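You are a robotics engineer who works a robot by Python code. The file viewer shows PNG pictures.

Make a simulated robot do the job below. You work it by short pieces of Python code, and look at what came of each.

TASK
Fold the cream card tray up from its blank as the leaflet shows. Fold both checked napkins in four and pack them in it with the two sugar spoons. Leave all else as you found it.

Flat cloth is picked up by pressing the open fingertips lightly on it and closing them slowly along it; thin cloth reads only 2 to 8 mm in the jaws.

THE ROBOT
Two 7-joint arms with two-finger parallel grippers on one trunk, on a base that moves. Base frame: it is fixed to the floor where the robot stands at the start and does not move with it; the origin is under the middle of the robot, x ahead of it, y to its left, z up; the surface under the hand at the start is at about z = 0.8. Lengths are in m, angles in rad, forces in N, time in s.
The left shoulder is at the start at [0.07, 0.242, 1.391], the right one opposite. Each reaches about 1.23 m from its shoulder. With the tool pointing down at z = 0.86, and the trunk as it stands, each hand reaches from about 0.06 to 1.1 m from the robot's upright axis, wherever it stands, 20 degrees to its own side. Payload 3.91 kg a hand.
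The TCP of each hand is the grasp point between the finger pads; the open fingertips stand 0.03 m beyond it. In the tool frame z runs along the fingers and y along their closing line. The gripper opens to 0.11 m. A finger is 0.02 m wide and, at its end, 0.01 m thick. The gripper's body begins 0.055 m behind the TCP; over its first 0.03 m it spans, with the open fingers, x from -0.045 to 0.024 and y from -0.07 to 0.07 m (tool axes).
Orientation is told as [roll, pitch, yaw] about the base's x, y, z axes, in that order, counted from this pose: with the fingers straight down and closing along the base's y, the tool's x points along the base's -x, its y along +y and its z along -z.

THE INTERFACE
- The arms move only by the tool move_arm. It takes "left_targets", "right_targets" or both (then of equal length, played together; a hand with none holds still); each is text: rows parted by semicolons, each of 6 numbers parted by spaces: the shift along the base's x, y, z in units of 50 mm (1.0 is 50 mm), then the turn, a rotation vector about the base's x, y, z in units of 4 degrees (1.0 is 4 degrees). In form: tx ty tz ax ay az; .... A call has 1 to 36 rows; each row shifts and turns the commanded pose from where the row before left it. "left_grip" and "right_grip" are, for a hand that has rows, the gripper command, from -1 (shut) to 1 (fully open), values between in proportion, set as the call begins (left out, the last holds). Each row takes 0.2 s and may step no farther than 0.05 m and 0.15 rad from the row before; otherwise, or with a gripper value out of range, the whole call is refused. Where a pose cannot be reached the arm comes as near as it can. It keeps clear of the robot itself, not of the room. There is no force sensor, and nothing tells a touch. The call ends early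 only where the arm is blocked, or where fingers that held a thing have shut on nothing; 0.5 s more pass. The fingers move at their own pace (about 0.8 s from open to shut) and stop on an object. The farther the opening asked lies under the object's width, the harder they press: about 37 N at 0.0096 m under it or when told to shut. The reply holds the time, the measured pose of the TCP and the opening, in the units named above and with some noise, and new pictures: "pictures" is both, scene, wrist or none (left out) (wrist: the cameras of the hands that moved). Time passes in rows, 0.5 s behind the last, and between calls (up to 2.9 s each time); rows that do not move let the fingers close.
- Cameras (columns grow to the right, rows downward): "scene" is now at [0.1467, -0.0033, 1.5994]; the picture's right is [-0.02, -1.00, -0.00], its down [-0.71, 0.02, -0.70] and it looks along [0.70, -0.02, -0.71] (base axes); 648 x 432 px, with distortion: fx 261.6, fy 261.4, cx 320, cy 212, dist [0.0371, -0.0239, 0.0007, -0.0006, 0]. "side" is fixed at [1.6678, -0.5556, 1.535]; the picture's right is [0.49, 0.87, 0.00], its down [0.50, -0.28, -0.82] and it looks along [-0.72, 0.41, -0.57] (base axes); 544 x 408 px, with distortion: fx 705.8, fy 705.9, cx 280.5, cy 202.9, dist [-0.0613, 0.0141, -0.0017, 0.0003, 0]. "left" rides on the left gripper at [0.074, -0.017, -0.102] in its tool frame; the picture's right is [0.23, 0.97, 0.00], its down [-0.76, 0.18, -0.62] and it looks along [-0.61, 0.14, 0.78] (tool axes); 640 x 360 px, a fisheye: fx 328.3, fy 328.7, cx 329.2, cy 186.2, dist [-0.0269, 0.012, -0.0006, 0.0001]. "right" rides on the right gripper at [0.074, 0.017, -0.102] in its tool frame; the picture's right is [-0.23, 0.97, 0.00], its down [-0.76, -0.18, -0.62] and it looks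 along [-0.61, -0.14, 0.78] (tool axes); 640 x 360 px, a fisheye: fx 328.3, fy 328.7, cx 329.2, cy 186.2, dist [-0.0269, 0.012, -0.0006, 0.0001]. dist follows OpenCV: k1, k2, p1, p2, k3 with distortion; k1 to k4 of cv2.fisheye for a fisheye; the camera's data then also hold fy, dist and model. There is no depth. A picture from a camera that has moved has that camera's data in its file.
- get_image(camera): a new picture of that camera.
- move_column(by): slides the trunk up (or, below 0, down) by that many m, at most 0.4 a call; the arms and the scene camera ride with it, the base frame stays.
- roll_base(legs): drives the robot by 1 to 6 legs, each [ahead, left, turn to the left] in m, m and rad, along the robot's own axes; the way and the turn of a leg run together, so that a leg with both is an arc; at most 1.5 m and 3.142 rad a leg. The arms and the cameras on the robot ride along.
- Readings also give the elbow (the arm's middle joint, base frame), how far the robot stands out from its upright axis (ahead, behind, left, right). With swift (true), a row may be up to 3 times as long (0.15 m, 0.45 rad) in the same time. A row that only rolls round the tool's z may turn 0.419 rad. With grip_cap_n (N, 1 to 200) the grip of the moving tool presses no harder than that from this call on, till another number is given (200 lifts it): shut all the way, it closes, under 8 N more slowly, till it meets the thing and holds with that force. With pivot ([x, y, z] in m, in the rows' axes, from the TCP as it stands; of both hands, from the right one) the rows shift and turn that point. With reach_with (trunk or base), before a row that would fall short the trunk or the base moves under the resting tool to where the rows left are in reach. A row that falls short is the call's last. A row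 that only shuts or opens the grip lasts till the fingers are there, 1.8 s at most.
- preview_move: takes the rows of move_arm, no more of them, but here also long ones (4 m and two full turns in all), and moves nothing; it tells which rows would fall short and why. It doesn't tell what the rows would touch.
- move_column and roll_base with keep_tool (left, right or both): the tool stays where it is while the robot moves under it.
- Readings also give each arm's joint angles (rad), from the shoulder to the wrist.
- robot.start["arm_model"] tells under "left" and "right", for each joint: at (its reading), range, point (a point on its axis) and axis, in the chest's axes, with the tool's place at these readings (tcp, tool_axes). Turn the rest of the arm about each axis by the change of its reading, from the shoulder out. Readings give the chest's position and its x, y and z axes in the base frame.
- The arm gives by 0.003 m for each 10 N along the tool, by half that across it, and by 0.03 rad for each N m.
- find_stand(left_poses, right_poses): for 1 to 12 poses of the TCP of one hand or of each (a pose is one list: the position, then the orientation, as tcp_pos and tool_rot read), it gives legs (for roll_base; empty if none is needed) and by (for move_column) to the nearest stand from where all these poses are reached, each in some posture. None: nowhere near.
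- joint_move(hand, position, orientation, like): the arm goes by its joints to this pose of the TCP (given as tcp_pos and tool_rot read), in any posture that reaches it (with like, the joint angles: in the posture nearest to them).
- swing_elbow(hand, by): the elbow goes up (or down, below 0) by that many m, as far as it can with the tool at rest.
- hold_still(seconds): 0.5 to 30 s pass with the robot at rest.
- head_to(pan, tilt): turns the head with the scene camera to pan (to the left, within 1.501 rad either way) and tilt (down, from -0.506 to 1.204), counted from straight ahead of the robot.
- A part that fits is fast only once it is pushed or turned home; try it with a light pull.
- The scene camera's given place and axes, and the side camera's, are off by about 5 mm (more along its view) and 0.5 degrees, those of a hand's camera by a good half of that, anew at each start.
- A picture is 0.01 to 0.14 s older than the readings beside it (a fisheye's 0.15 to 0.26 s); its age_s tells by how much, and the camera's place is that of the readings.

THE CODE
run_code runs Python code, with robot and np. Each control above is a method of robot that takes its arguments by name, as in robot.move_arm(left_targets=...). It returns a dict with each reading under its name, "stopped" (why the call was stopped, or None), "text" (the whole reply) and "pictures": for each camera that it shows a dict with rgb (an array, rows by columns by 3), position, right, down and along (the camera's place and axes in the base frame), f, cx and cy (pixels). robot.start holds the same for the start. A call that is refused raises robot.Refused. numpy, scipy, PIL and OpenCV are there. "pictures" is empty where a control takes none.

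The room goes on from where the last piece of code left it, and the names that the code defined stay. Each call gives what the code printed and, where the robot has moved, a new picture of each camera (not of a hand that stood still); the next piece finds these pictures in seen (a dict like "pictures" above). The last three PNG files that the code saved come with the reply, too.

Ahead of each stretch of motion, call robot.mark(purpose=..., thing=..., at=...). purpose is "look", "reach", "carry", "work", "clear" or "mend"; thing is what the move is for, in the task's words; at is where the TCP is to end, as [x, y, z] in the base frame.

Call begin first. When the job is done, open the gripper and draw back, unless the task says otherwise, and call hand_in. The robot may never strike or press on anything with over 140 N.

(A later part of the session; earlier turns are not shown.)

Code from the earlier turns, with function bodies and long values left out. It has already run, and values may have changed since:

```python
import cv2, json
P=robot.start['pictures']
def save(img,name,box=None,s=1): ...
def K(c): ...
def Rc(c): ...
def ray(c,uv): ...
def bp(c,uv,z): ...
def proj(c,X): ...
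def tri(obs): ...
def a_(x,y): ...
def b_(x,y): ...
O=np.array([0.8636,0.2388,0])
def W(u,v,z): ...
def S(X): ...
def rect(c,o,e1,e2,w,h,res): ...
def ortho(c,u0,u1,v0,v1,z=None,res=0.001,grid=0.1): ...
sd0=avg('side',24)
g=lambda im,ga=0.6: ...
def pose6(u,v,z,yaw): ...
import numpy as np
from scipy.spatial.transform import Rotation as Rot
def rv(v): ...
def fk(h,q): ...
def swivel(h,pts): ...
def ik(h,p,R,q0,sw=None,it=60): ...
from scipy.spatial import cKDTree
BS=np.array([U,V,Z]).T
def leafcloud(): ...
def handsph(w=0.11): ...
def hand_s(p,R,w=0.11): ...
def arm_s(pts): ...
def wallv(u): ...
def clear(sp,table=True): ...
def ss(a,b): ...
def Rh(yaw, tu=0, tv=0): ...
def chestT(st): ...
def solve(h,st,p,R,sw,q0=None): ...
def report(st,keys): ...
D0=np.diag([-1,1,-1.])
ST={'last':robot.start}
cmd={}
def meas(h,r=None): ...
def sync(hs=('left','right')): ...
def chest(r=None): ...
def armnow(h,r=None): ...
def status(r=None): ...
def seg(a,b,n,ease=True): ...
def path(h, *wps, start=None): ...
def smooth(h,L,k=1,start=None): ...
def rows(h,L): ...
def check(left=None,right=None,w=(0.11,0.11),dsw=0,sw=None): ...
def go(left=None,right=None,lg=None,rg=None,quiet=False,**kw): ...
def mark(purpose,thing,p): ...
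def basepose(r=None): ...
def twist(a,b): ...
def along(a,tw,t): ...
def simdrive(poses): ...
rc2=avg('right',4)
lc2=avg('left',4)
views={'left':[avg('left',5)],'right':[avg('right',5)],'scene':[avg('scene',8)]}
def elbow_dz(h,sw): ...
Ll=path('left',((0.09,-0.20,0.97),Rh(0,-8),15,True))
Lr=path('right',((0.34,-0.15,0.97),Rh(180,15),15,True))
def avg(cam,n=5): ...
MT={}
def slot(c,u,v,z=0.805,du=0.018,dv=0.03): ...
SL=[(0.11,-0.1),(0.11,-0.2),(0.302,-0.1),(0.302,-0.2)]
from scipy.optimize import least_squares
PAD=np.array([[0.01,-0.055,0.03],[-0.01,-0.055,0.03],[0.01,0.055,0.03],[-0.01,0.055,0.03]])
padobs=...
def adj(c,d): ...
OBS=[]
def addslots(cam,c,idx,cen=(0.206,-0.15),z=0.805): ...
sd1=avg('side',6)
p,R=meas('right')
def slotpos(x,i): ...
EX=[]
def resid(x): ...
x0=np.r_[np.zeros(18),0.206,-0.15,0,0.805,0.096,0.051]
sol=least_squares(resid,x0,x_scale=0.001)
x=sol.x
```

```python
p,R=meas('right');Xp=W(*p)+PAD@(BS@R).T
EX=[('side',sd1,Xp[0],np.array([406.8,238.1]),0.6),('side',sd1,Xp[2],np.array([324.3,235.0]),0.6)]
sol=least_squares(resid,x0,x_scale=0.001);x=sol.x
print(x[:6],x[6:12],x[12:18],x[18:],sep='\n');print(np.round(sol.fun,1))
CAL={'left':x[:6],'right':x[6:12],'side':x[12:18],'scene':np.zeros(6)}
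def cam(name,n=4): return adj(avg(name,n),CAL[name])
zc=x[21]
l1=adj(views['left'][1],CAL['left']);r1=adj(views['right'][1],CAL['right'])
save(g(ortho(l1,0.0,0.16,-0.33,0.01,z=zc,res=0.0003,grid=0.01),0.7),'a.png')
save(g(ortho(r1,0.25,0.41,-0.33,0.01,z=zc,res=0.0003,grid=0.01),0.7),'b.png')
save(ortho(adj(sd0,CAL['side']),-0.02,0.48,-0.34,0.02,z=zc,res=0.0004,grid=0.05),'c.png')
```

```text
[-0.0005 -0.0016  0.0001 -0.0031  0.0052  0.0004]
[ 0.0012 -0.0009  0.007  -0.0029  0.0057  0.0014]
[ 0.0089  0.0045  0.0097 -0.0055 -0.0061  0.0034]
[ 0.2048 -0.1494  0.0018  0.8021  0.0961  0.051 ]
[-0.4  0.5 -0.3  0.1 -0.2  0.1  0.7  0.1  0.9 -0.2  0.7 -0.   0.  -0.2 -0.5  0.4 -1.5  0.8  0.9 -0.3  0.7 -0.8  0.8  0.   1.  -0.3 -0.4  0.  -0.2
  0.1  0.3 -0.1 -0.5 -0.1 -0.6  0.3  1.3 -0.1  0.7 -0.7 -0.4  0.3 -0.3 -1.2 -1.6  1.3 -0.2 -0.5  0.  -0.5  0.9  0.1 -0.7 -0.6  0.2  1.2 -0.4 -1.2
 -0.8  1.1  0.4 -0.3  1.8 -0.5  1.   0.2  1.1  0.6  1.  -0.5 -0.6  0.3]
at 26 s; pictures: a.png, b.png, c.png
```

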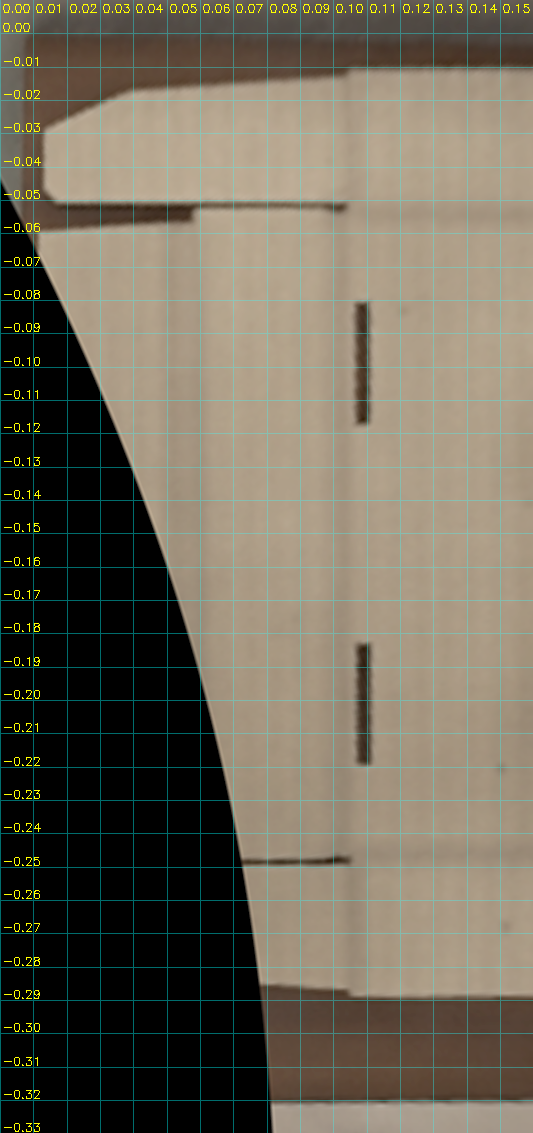

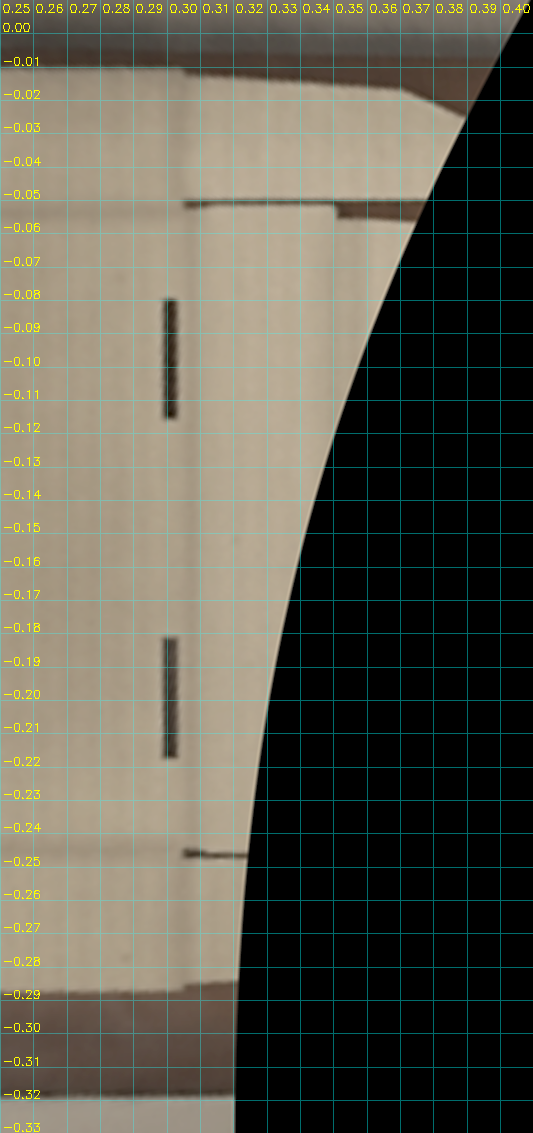

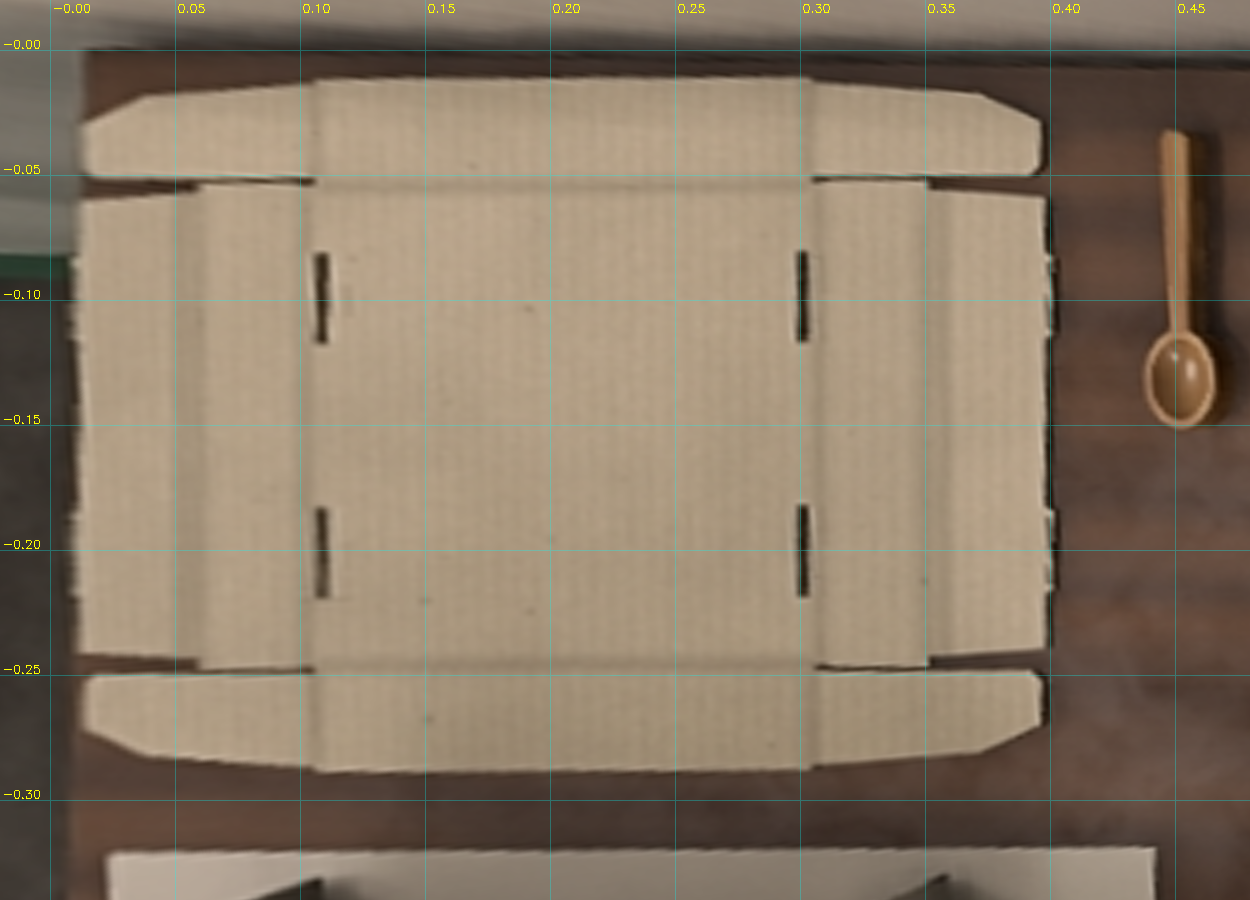

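```python
ZT=0.800;ZC=0.802
LEAF=cKDTree(leafcloud()+[0.012,0.003,-0.002])
def wallv(u): return 0.003-0.018*u
BL=dict(c=np.array([0.2048,-0.1494]),th=0.004)
def B(a,b,z): 
    q=rv([0,0,BL['th']])@np.array([a,b,0]);return np.array([BL['c'][0]+q[0],BL['c'][1]+q[1],z])
def at(pt,tool,R): return np.array(pt)-R@np.array(tool)
RHr=Rh(180,15);RL1=Rh(0,0,-2)
pr=at(B(0.066,0,ZC+0.003),(0.01,0,0.03),RHr)
pl=at(B(-0.042,-0.139-0.005,ZT+0.004),(0,-0.055,0.03),RL1)
Ll=smooth('left',path('left',(pl+[0,0,0.03],RL1,7,True),(pl,RL1,3,True)))
Lr=smooth('right',path('right',(pr+[0.005,0,0.03],RHr,7,True),(pr,RHr,3,True)))
check(Ll,Lr,w=(0.11,0.08))
print(robot.preview_move(left_targets=rows('left',Ll),right_targets=rows('right',Lr))['text'])
mark('reach','cream card tray blank',pl)
go(Ll,Lr,rg=0.08)
print(ST['last']['chest position'])
lc=cam('left');rc=cam('right')
save(g(ortho(lc,0.10,0.32,-0.33,-0.2,z=ZC,res=0.00025,grid=0.01),0.7),'a.png')
```

```text
l arm w/l/t [0.172 0.053 0.202] hand [0.134 0.06  0.003] ikerr 0.0001 jmargin 0.41 (j3)
r arm w/l/t [0.115 0.096 0.195] hand [0.075 0.14  0.006] ikerr 0.0001 jmargin 0.57 (j3)
hand-hand 0.062
every row is in reach
l [ 0.1615 -0.2411  0.8372] err mm [-1.8 -1.4  1.3] deg [ 0.  -0.  -0.2] w 0.1100 sw 110 armclr [0.215 0.049 0.209] q [ 1.32  0.41 -2.16  1.7   1.13 -0.94 -0.04]
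r [ 0.2689 -0.1496  0.8374] err mm [-0.  -0.4  0.8] deg [-0.   0.3  0.2] w 0.0800 sw 106 armclr [0.122 0.096 0.202] q [ 1.24  0.52 -2.    1.52  1.4  -0.74 -0.51]
[0.5422, -0.5885, 1.4836]
at 29 s; pictures: scene, right, left, side, a.png
```

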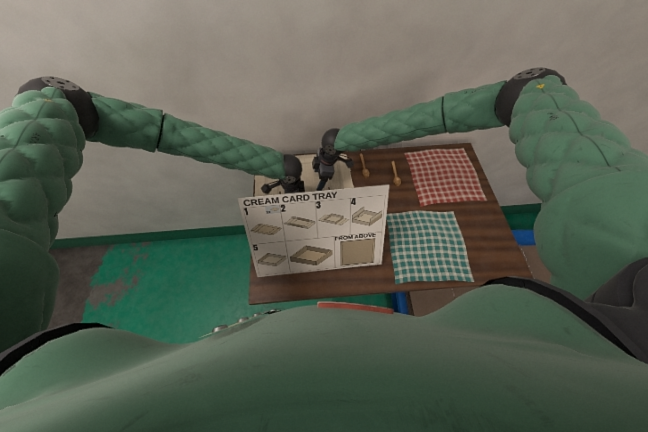

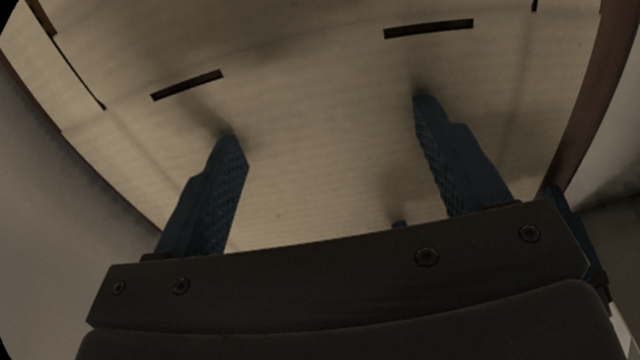

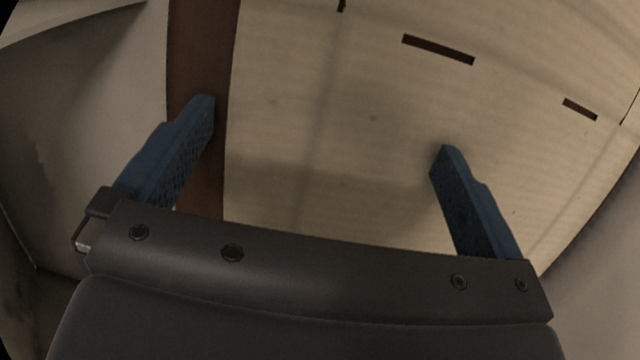

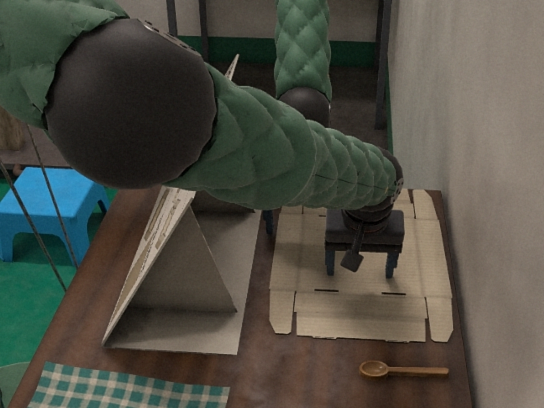

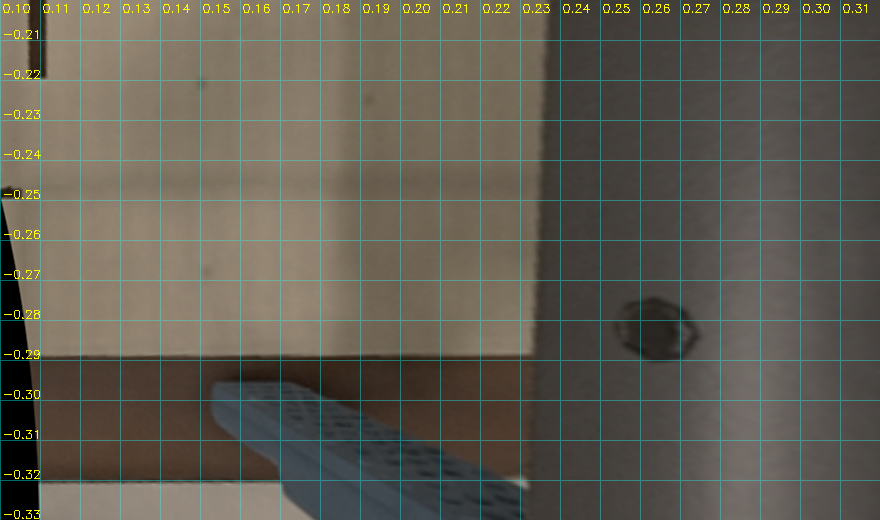

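```python
def rez(h):
    cmd[h]=(meas(h)[0],cmd[h][1])
rez('left');rez('right')
pr2=pr+[0,0,-0.003-0.0045];pl2=pl+[0,0.0005,-0.004-0.001]
mark('work','cream card tray blank',pl2)
go(path('left',(pl2,None,4)),path('right',(pr2,None,4)))
def tip(h,tool): p,R=meas(h);return p+R@np.array(tool)
print(tip('left',(0,-0.055,0.03)),tip('left',(0,-0.065,0.03)),tip('right',(0.01,0.045,0.03)),tip('right',(0.01,-0.045,0.03)))
```

```text
l [ 0.1633 -0.2406  0.8321] err mm [-0.1 -1.5  1.2] deg [-0.1  0.  -0.2] w 0.1100 sw 110 armclr [0.214 0.048 0.204] q [ 1.31  0.4  -2.16  1.68  1.13 -0.94 -0.06]
r [ 0.2686 -0.1488  0.8348] err mm [-0.3  0.3  5.7] deg [-0.   0.3  0.2] w 0.0800 sw 105 armclr [0.121 0.094 0.2  ] q [ 1.24  0.52 -2.    1.51  1.41 -0.74 -0.52]
[ 0.1631 -0.2946  0.8003] [ 0.163  -0.3046  0.8   ] [ 0.2705 -0.1938  0.8032] [ 0.2702 -0.1038  0.8032]
at 30 s; pictures: scene, left, side
```

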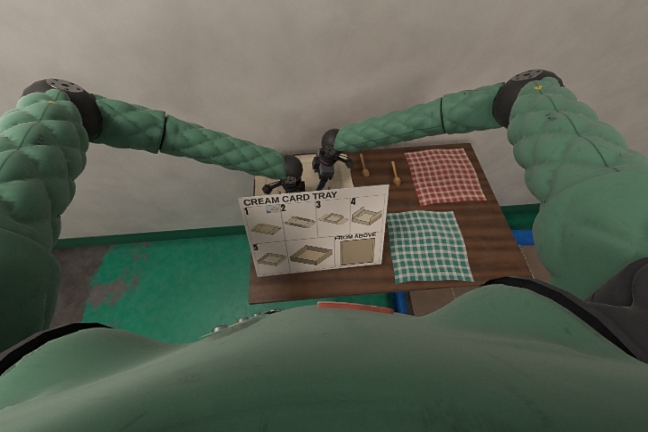

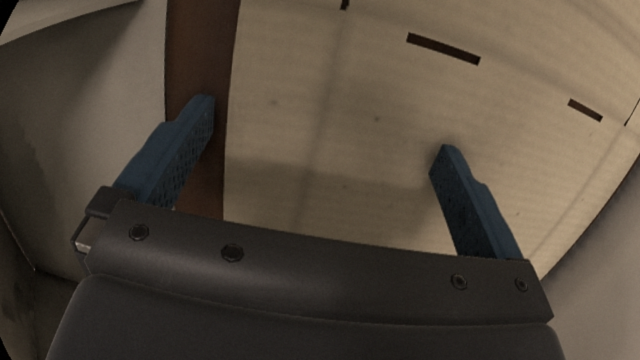

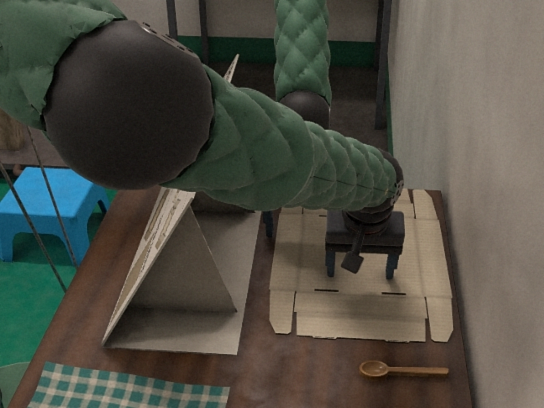

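```python
def sidearc(s,a,phis,rad,R,tool,z0=0.801):
    L=[]
    for ph,rd in zip(phis,np.broadcast_to(rad,len(phis))):
        ph=np.radians(ph);L.append((at(B(a,s*(0.0955+rd*np.cos(ph)),z0+rd*np.sin(ph)),tool,R),R))
    return L
TL=(0,-0.055,0.03)
L=path('left',(at(B(-0.042,-0.1365,ZT-0.0006),TL,RL1),RL1,4))
L+=[L[-1]]+sidearc(-1,-0.042,[2,7,14,22,31,40],0.0405,RL1,TL)
mark('work','cream card tray side wall',L[-1][0])
go(L)
print(tip('left',TL))
lc=cam('left',2);save(g(lc['rgb'],0.7),'a.png',(100,0,420,240),3)
```

```text
l [ 0.1634 -0.2217  0.8591] err mm [0.1 0.5 0.2] deg [ 0.  -0.  -0.1] w 0.1100 sw 110 armclr [0.197 0.07  0.231] q [ 1.35  0.41 -2.15  1.69  1.18 -0.95 -0.08]
r [ 0.2689 -0.1469  0.8348] err mm [-0.   2.2  5.7] deg [ 0.   0.3 -0. ] w 0.0800 sw 105 armclr [0.12  0.095 0.2  ] q [ 1.24  0.52 -2.    1.51  1.41 -0.74 -0.52]
[ 0.1633 -0.2756  0.8272]
at 32 s; pictures: scene, left, side, a.png
```

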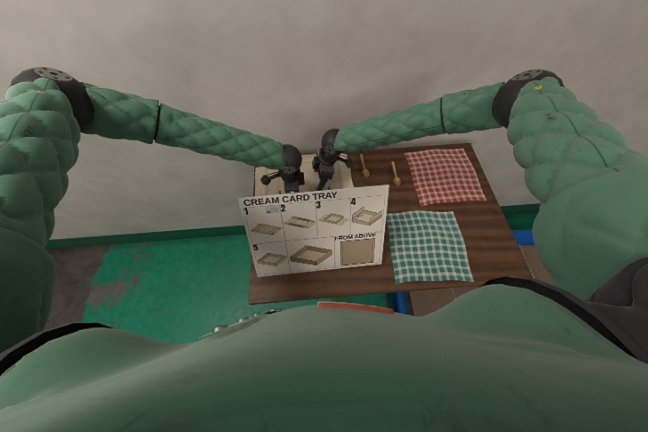

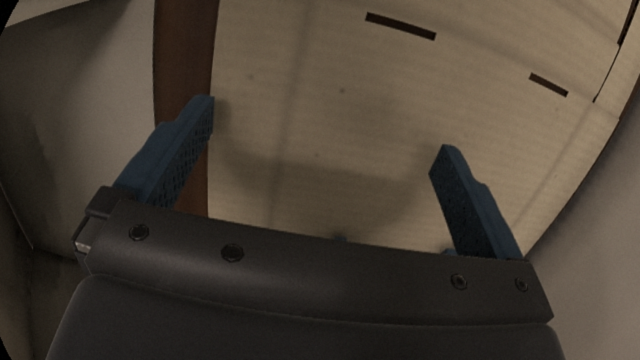

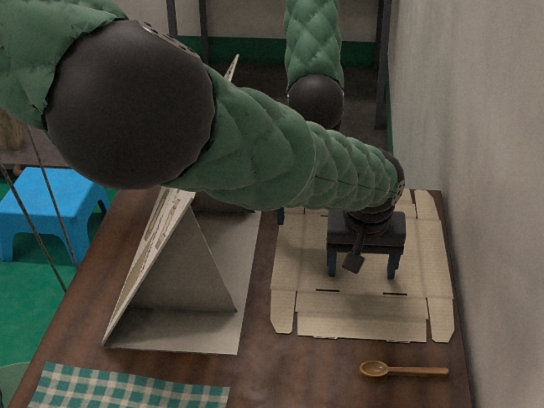

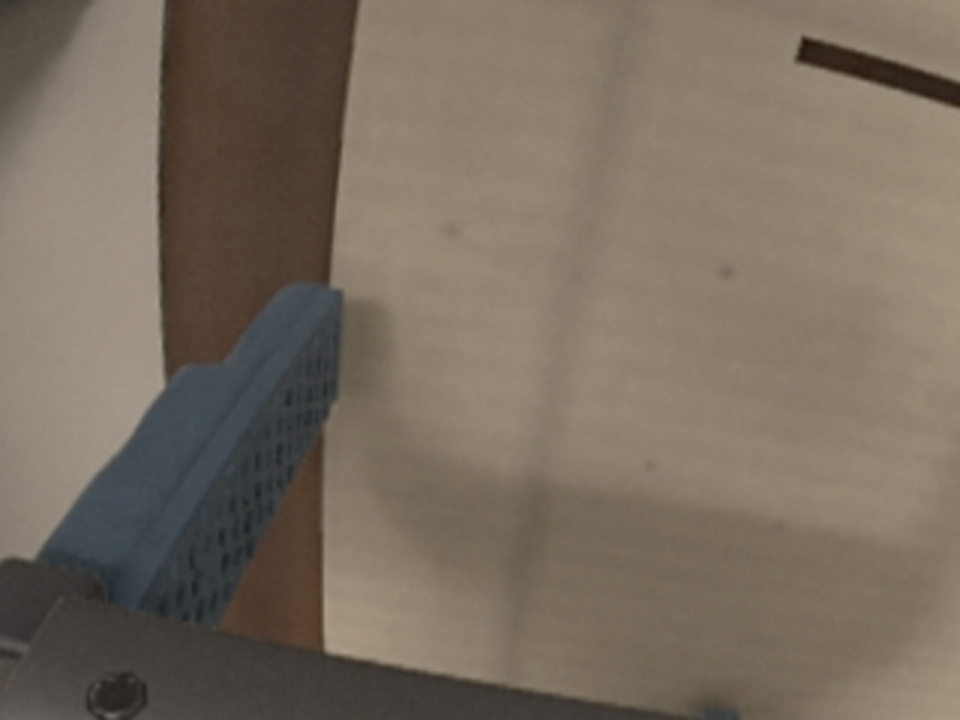

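```python
lc=cam('left');rc=cam('right');sd=cam('side',8)
def fitblank(cs):
    # cs: list of (cam, idx)
    A=[];Bm=[]
    for c,idx in cs:
        for i in idx:
            sx,sy=[(-1,1),(-1,-1),(1,1),(1,-1)][i];q=B(sx*0.0961,sy*0.051,ZC);pt,uv,sz=slot(c,q[0],q[1],ZC,du=0.012,dv=0.028)
            ok=abs(sz[1]-0.036)<0.003 and sz[0]<0.009
            print(i,pt[:2],sz,ok)
            if ok:A.append([sx*0.0961,sy*0.051]);Bm.append(pt[:2])
    A=np.array(A);Bm=np.array(Bm)
    f=lambda x:(A@rv([0,0,x[2]])[:2,:2].T+x[:2]-Bm).ravel()
    s=least_squares(f,np.r_[BL['c'],BL['th']]);BL['c']=s.x[:2];BL['th']=s.x[2];print(BL,np.round(s.fun*1e3,1))
fitblank([(lc,[0,1]),(rc,[2,3])])
save(g(ortho(lc,0.10,0.25,-0.33,-0.2,z=ZC,res=0.00025,grid=0.01),0.7),'a.png')
save(np.hstack([sd0['rgb'][200:350,260:330],sd['rgb'][200:350,260:330]]),'b.png',None,6)
```

```text
0 [ 0.1091 -0.0922] [0.0043 0.0365] True
1 [ 0.1089 -0.1957] [0.0043 0.0365] True
2 [ 0.301  -0.0963] [0.0047 0.0358] True
3 [ 0.3003 -0.1969] [0.0047 0.0362] True
{'c': array([ 0.2048, -0.1453]), 'th': np.float64(-0.01150900778484639)} [ 0.2 -0.9 -0.8  0.6  0.6  0.9  0.  -0.5]
at 32 s; pictures: a.png, b.png
```

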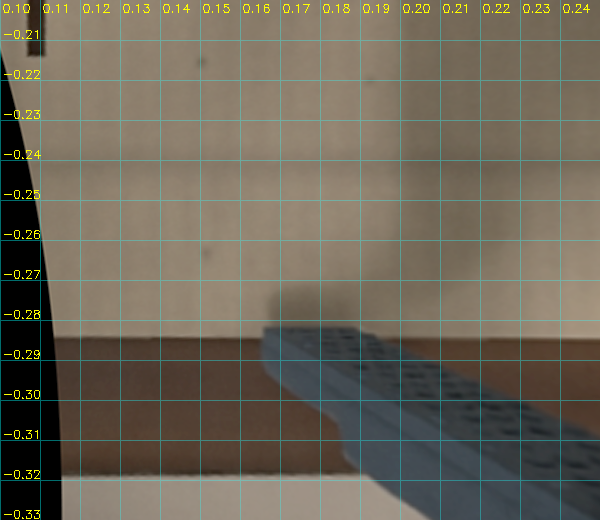

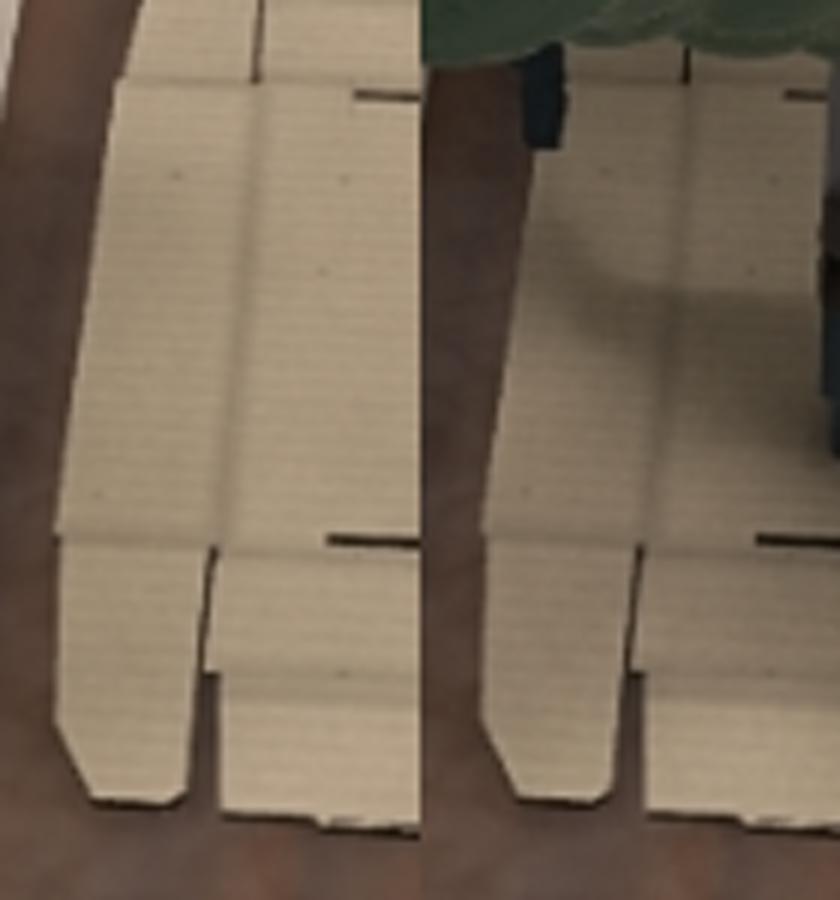

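```python
AL=-0.012
p0=at(B(AL,-0.139-0.008,ZT+0.012),TL,RL1);p1=at(B(AL,-0.139-0.006,ZT-0.0008),TL,RL1);p2=at(B(AL,-0.139+0.004,ZT-0.0008),TL,RL1)
Ll=path('left',(p0,RL1,3),(p1,RL1,3),(p2,RL1,3))
Lr=path('right',(cmd['right'][0]+[0,-0.003,-0.0015],None,3))
check(Ll,Lr,w=(0.11,0.08))
mark('mend','cream card tray side wall',p2)
go(Ll,Lr)
print(tip('left',TL),B(AL,-0.139,0))
lc=cam('left',2);save(g(ortho(lc,0.13,0.28,-0.33,-0.2,z=ZC,res=0.00025,grid=0.01),0.7),'a.png')
```

```text
l arm w/l/t [0.193 0.057 0.197] hand [ 0.155  0.072 -0.002] ikerr 0.0001 jmargin 0.40 (j3)
r arm w/l/t [0.116 0.09  0.186] hand [ 0.077  0.149 -0.003] ikerr 0.0000 jmargin 0.57 (j3)
hand-hand 0.031
l [ 0.1911 -0.2309  0.8315] err mm [-0.1 -4.7  0.4] deg [-0.6  0.1 -0.5] w 0.1100 sw 109 armclr [0.203 0.057 0.203] q [ 1.31  0.35 -2.15  1.64  1.17 -0.95 -0.08]
r [ 0.2691 -0.148   0.8348] err mm [0.2 4.2 7.2] deg [ 0.1  0.3 -0.1] w 0.0796 sw 105 armclr [0.121 0.094 0.2  ] q [ 1.24  0.52 -1.99  1.51  1.41 -0.74 -0.52]
[ 0.1906 -0.2852  0.8002] [ 0.1912 -0.2841  0.    ]
at 34 s; pictures: scene, left, side, a.png
```

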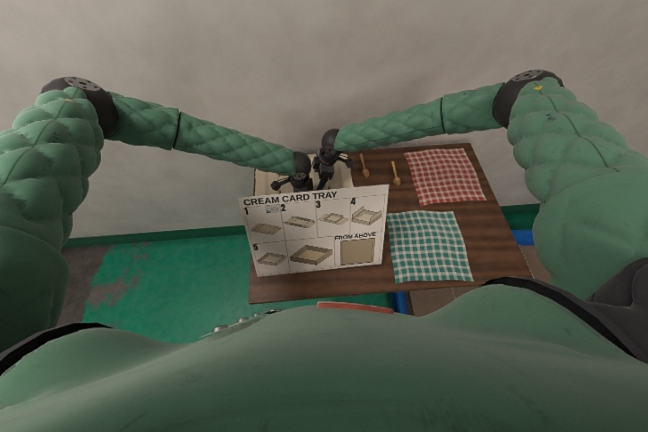

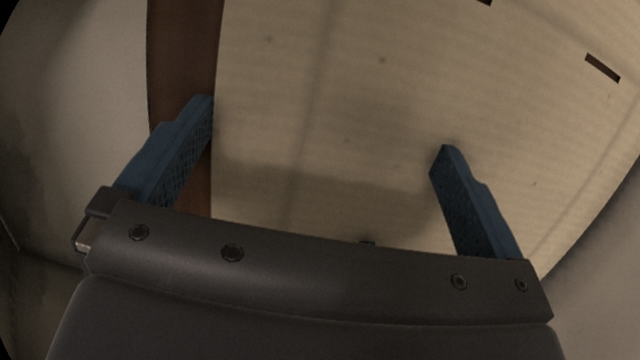

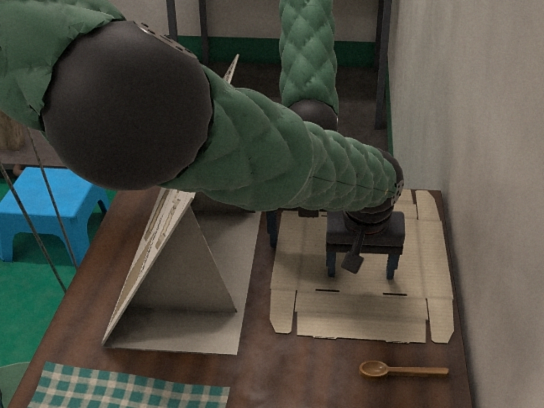

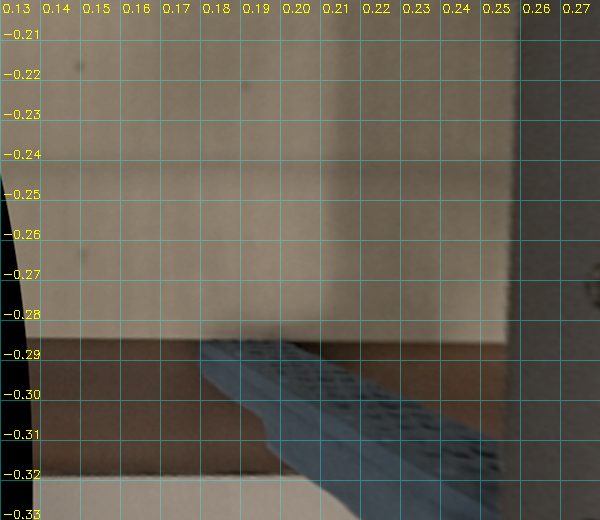

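```python
L=sidearc(-1,AL,[4,14,28,44],[0.0385,0.0375,0.037,0.037],RL1,TL)
mark('work','cream card tray side wall',L[-1][0])
go(L)
print(tip('left',TL))
```

```text
l [ 0.1906 -0.2173  0.8577] err mm [-0.8 -4.  -0.9] deg [-0.9  0.5 -0.9] w 0.1100 sw 109 armclr [0.189 0.076 0.23 ] q [ 1.34  0.36 -2.13  1.65  1.21 -0.97 -0.11]
r [ 0.2696 -0.1469  0.8348] err mm [0.7 5.2 7.2] deg [ 0.2  0.  -0.1] w 0.0790 sw 105 armclr [0.121 0.095 0.2  ] q [ 1.24  0.52 -2.    1.51  1.4  -0.74 -0.51]
[ 0.1895 -0.2717  0.8267]
at 36 s; pictures: scene, left, side
```

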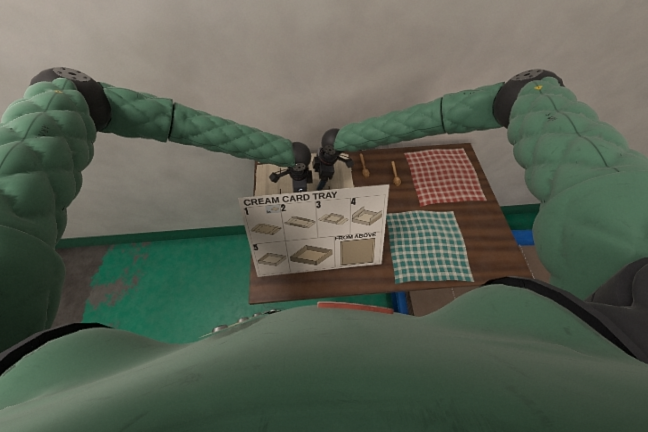

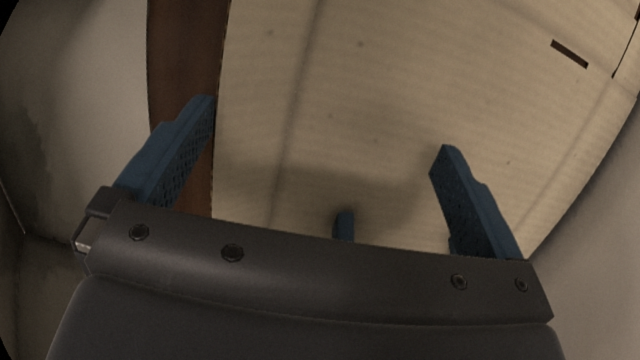

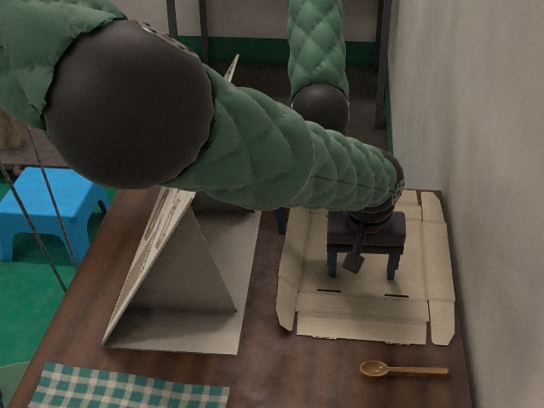

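```python
BL['c']=BL['c']+[0,0.003]
L=sidearc(-1,AL,[56,70,84,98,110,120],[0.040,0.040,0.040,0.0405,0.041,0.041],RL1,TL)
mark('work','cream card tray side wall',L[-1][0])
go(L)
print(tip('left',TL))
sd=cam('side',1);lc=cam('left',1)
save(np.hstack([cv2.resize(sd['rgb'][180:360,250:470],None,fx=2,fy=2),lc['rgb'][:,100:500]]),'a.png')
```

```text
l [ 0.1933 -0.1638  0.8686] err mm [ 1.3 -0.6  0.2] deg [-0.4  0.  -0.3] w 0.1100 sw 109 armclr [0.14  0.119 0.241] q [ 1.35  0.34 -2.1   1.56  1.29 -0.97 -0.21]
r [ 0.2697 -0.1468  0.8348] err mm [0.8 5.3 7.2] deg [ 0.2  0.1 -0.1] w 0.0790 sw 105 armclr [0.12  0.096 0.2  ] q [ 1.24  0.52 -2.    1.52  1.4  -0.74 -0.51]
[ 0.193  -0.2179  0.8371]
at 37 s; pictures: scene, left, side, a.png
```

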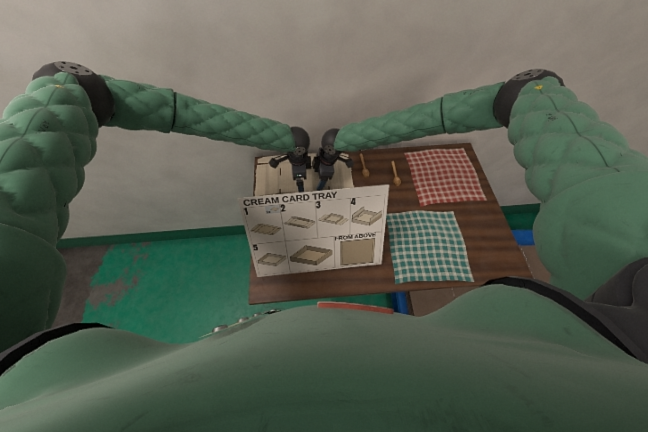

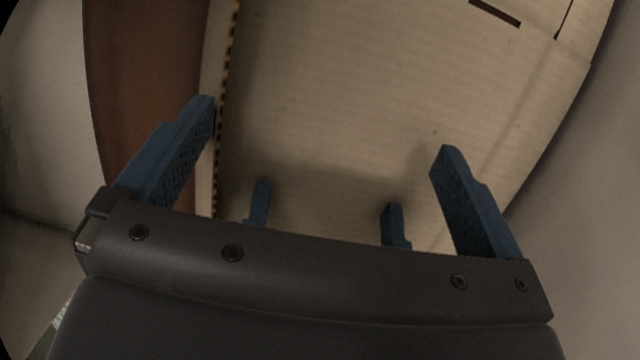

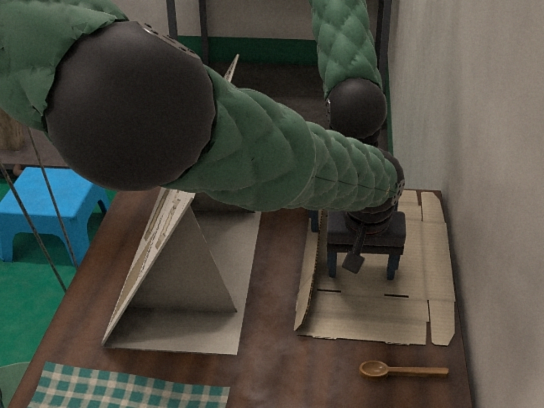

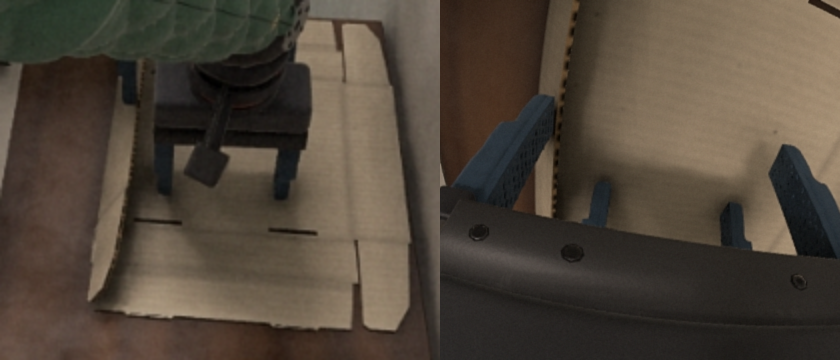

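```python
pL=cmd['left'][0];RL2=Rh(0,0,2)
Ll=smooth('left',path('left',(pL+[0,-0.012,0.012],None,2),(pL+[-0.01,-0.005,0.028],None,2),((0.15,-0.095,0.885),RL2,8,True)))
Lr=[cmd['right']]*3+path('right',(cmd['right'][0]+[-0.022,-0.040,0.001],None,9,True))
check(Ll,Lr,w=(0.11,0.08))
mark('carry','cream card tray blank',Lr[-1][0])
go(Ll,Lr)
lc=cam('left');rc=cam('right');sd=cam('side',6)
save(g(ortho(lc,0.0,0.35,-0.33,0.02,z=ZC,res=0.0005,grid=0.05),0.7),'a.png')
save(sd['rgb'],'b.png',(250,170,470,360),4)
```

```text
l arm w/l/t [0.059 0.119 0.239] hand [0.021 0.131 0.041] ikerr 0.0001 jmargin 0.46 (j3)
r arm w/l/t [0.118 0.07  0.186] hand [ 0.079  0.126 -0.003] ikerr 0.0000 jmargin 0.54 (j3)
hand-hand 0.011
l [ 0.1508 -0.0949  0.8853] err mm [0.8 0.1 0.3] deg [-0.  -0.1 -0.2] w 0.1100 sw 109 armclr [0.066 0.17  0.257] q [ 1.36  0.37 -2.06  1.41  1.47 -1.   -0.46]
r [ 0.2482 -0.1886  0.8348] err mm [1.3 3.6 6.2] deg [ 0.1 -0.1 -0.1] w 0.0796 sw 105 armclr [0.159 0.073 0.199] q [ 1.24  0.52 -2.02  1.6   1.3  -0.74 -0.37]
at 40 s; pictures: scene, right, left, side, a.png, b.png
```

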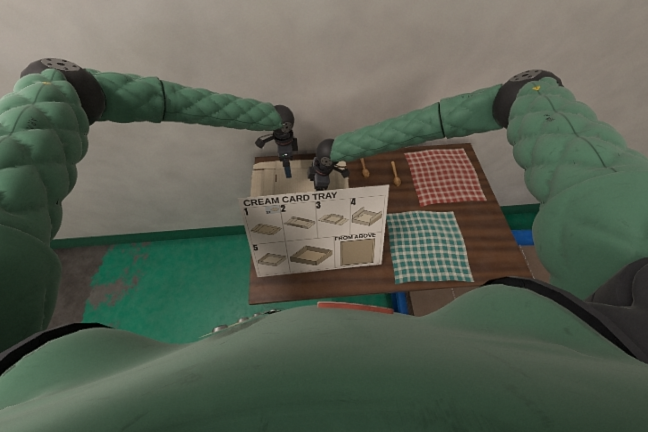

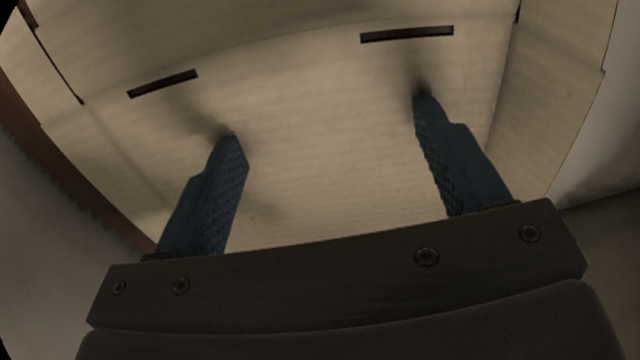

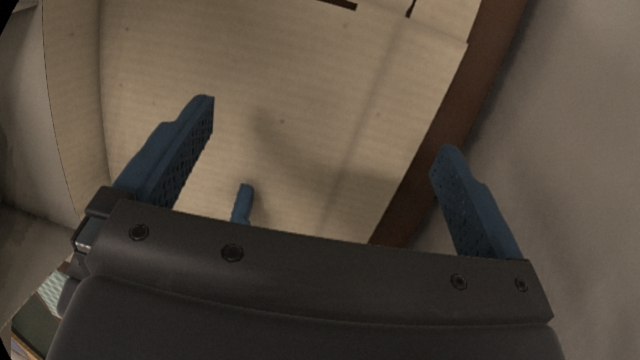

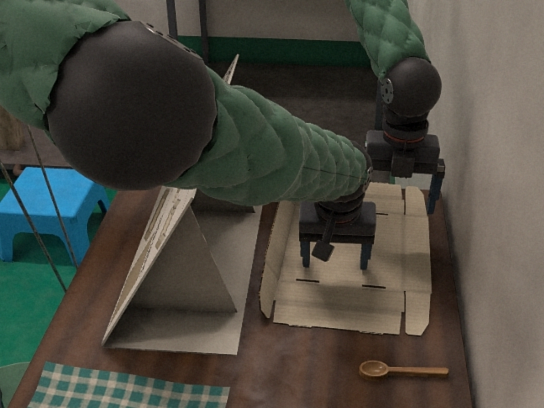

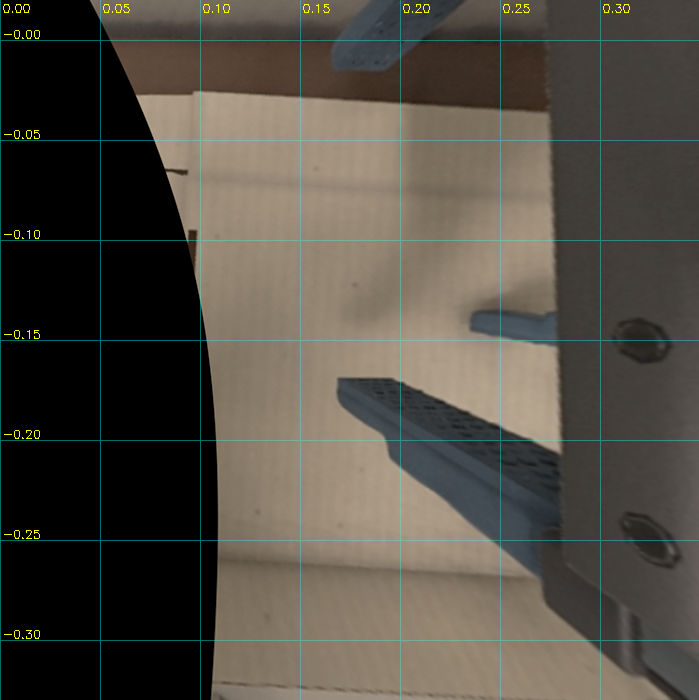

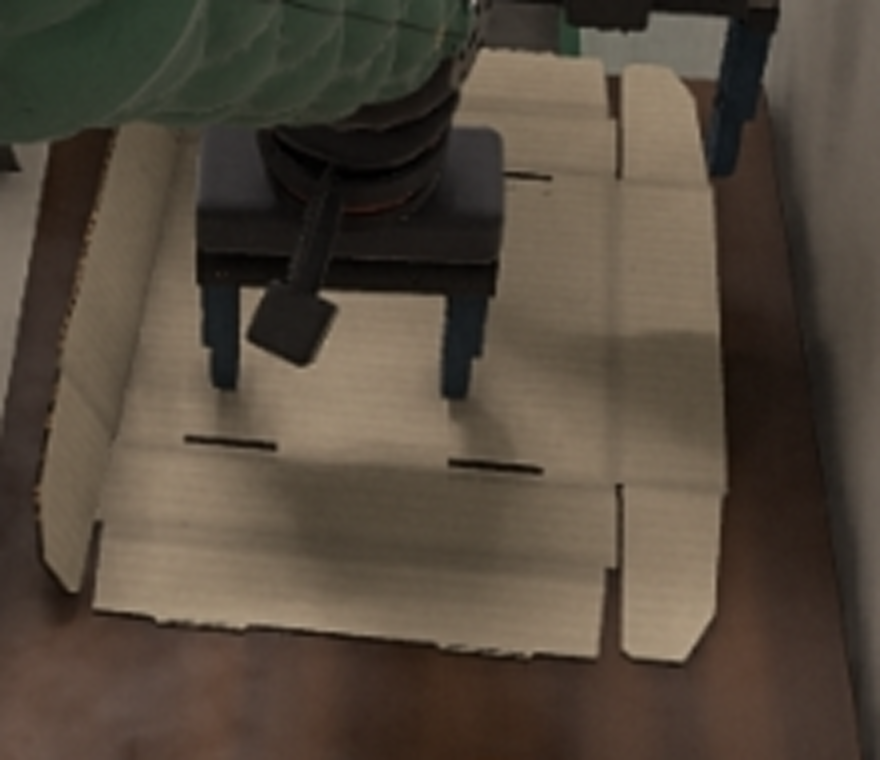

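```python
src4=r'''
ANG=dict(sf=0,sb=0,efl=0,efr=0,ebl=0,ebr=0,l1=0,l2=0,l3=0,r1=0,r2=0,r3=0)
def panels(A=None):
    A=A or ANG;rad=np.radians;out={}
    out['floor']=[(-0.102,-0.0955,0),(0.102,-0.0955,0),(0.102,0.0955,0),(-0.102,0.0955,0)]
    for s,n in((-1,'f'),(1,'b')):
        ph=rad(A['s'+n]);o=np.array([0,s*0.0955,0]);up=np.array([0,s*np.cos(ph),np.sin(ph)]);nin=np.array([0,-s*np.sin(ph),np.cos(ph)]);ex=np.array([1.,0,0])
        out['s'+n]=[o-0.1*ex,o+0.1*ex,o+0.1*ex+0.0435*up,o-0.1*ex+0.0435*up]
        for e,m in((-1,'l'),(1,'r')):
            ps=rad(A['e'+n+m]);d=e*ex*np.cos(ps)+nin*np.sin(ps);oo=o+e*0.1*ex
            out['e'+n+m]=[oo+d*x+up*y for x,y in[(0,0.0035),(0.088,0.0035),(0.092,0.0075),(0.092,0.026),(0.066,0.037),(0,0.0415)]]
    for e,m in((-1,'l'),(1,'r')):
        p=np.array([e*0.102,0,0]);t=0;ey=np.array([0,1.,0])
        for k,(ln,w0,w1) in enumerate([(0.0445,0.0975,0.0975),(0.0065,0.0935,0.0935),(0.041,0.0935,0.0905)]):
            t+=rad(A[m+str(k+1)]);q=p+ln*np.array([e*np.cos(t),0,np.sin(t)])
            out[m+str(k+1)]=[p-w0*ey,p+w0*ey,q+w1*ey,q-w1*ey];p=q
    for sx in(-1,1):
        for sy in(-1,1): out['slot%d%d'%(sx,sy)]=[(sx*0.0961+i*0.0022,sy*0.051+j*0.018,0) for i,j in[(-1,-1),(1,-1),(1,1),(-1,1)]]
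    return {k:np.array([B(p[0],p[1],ZC+p[2]) for p in v]) for k,v in out.items()}
def overlay(c,box=None,s=2,ga=0.7,A=None,col=(0,255,255)):
    im=g(c['rgb'],ga);box=box or (0,0,im.shape[1],im.shape[0])
    im=cv2.resize(im[box[1]:box[3],box[0]:box[2]],None,fx=s,fy=s,interpolation=cv2.INTER_CUBIC);ov=im.copy()
    for k,v in panels(A).items():
        pts=np.vstack([np.linspace(v[i],v[(i+1)%len(v)],12) for i in range(len(v))]);X=O+pts@BS.T
        uv=(proj(c,X)-box[:2]+0.5)*s-0.5
        cv2.polylines(ov,[np.round(np.clip(uv,-5000,5000)*16).astype(np.int32)],True,col,1,cv2.LINE_AA,4)
    return cv2.addWeighted(im,0.45,ov,0.55,0)
def bps(c,uv,z): return S(bp(c,uv,z))
def tris(obs): X,e=tri(obs);return S(X),np.round(e,4)
def px(box,s,x,y): return (box[0]+(x+.5)/s-.5,box[1]+(y+.5)/s-.5)
def cat(*ims):
    h=max(i.shape[0] for i in ims);return np.hstack([np.pad(i,((0,h-i.shape[0]),(0,4),(0,0))) for i in ims])
'''
exec(src4)
BL['c']=np.array([0.19,-0.171]);BL['th']=-0.057
fitblank([(rc,[2,3]),(sd,[2,3])])
ANG['sf']=65
save(cat(overlay(sd,(250,170,470,360),4),),'a.png');save(np.vstack([overlay(lc,(0,0,640,250),2),overlay(rc,(0,0,640,250),2)]),'b.png')
```

```text
2 [ 0.2865 -0.1291] [0.0065 0.036 ] True
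3 [ 0.2801 -0.2289] [0.0065 0.0362] True
2 [ 0.287  -0.1287] [0.0065 0.0355] True
3 [ 0.2806 -0.2287] [0.0067 0.0358] True
{'c': array([ 0.1876, -0.1727]), 'th': np.float64(-0.06378268970970086)} [ 0.3  1.2  0.2 -0.9 -0.2  0.7 -0.3 -1. ]
at 40 s; pictures: a.png, b.png
```

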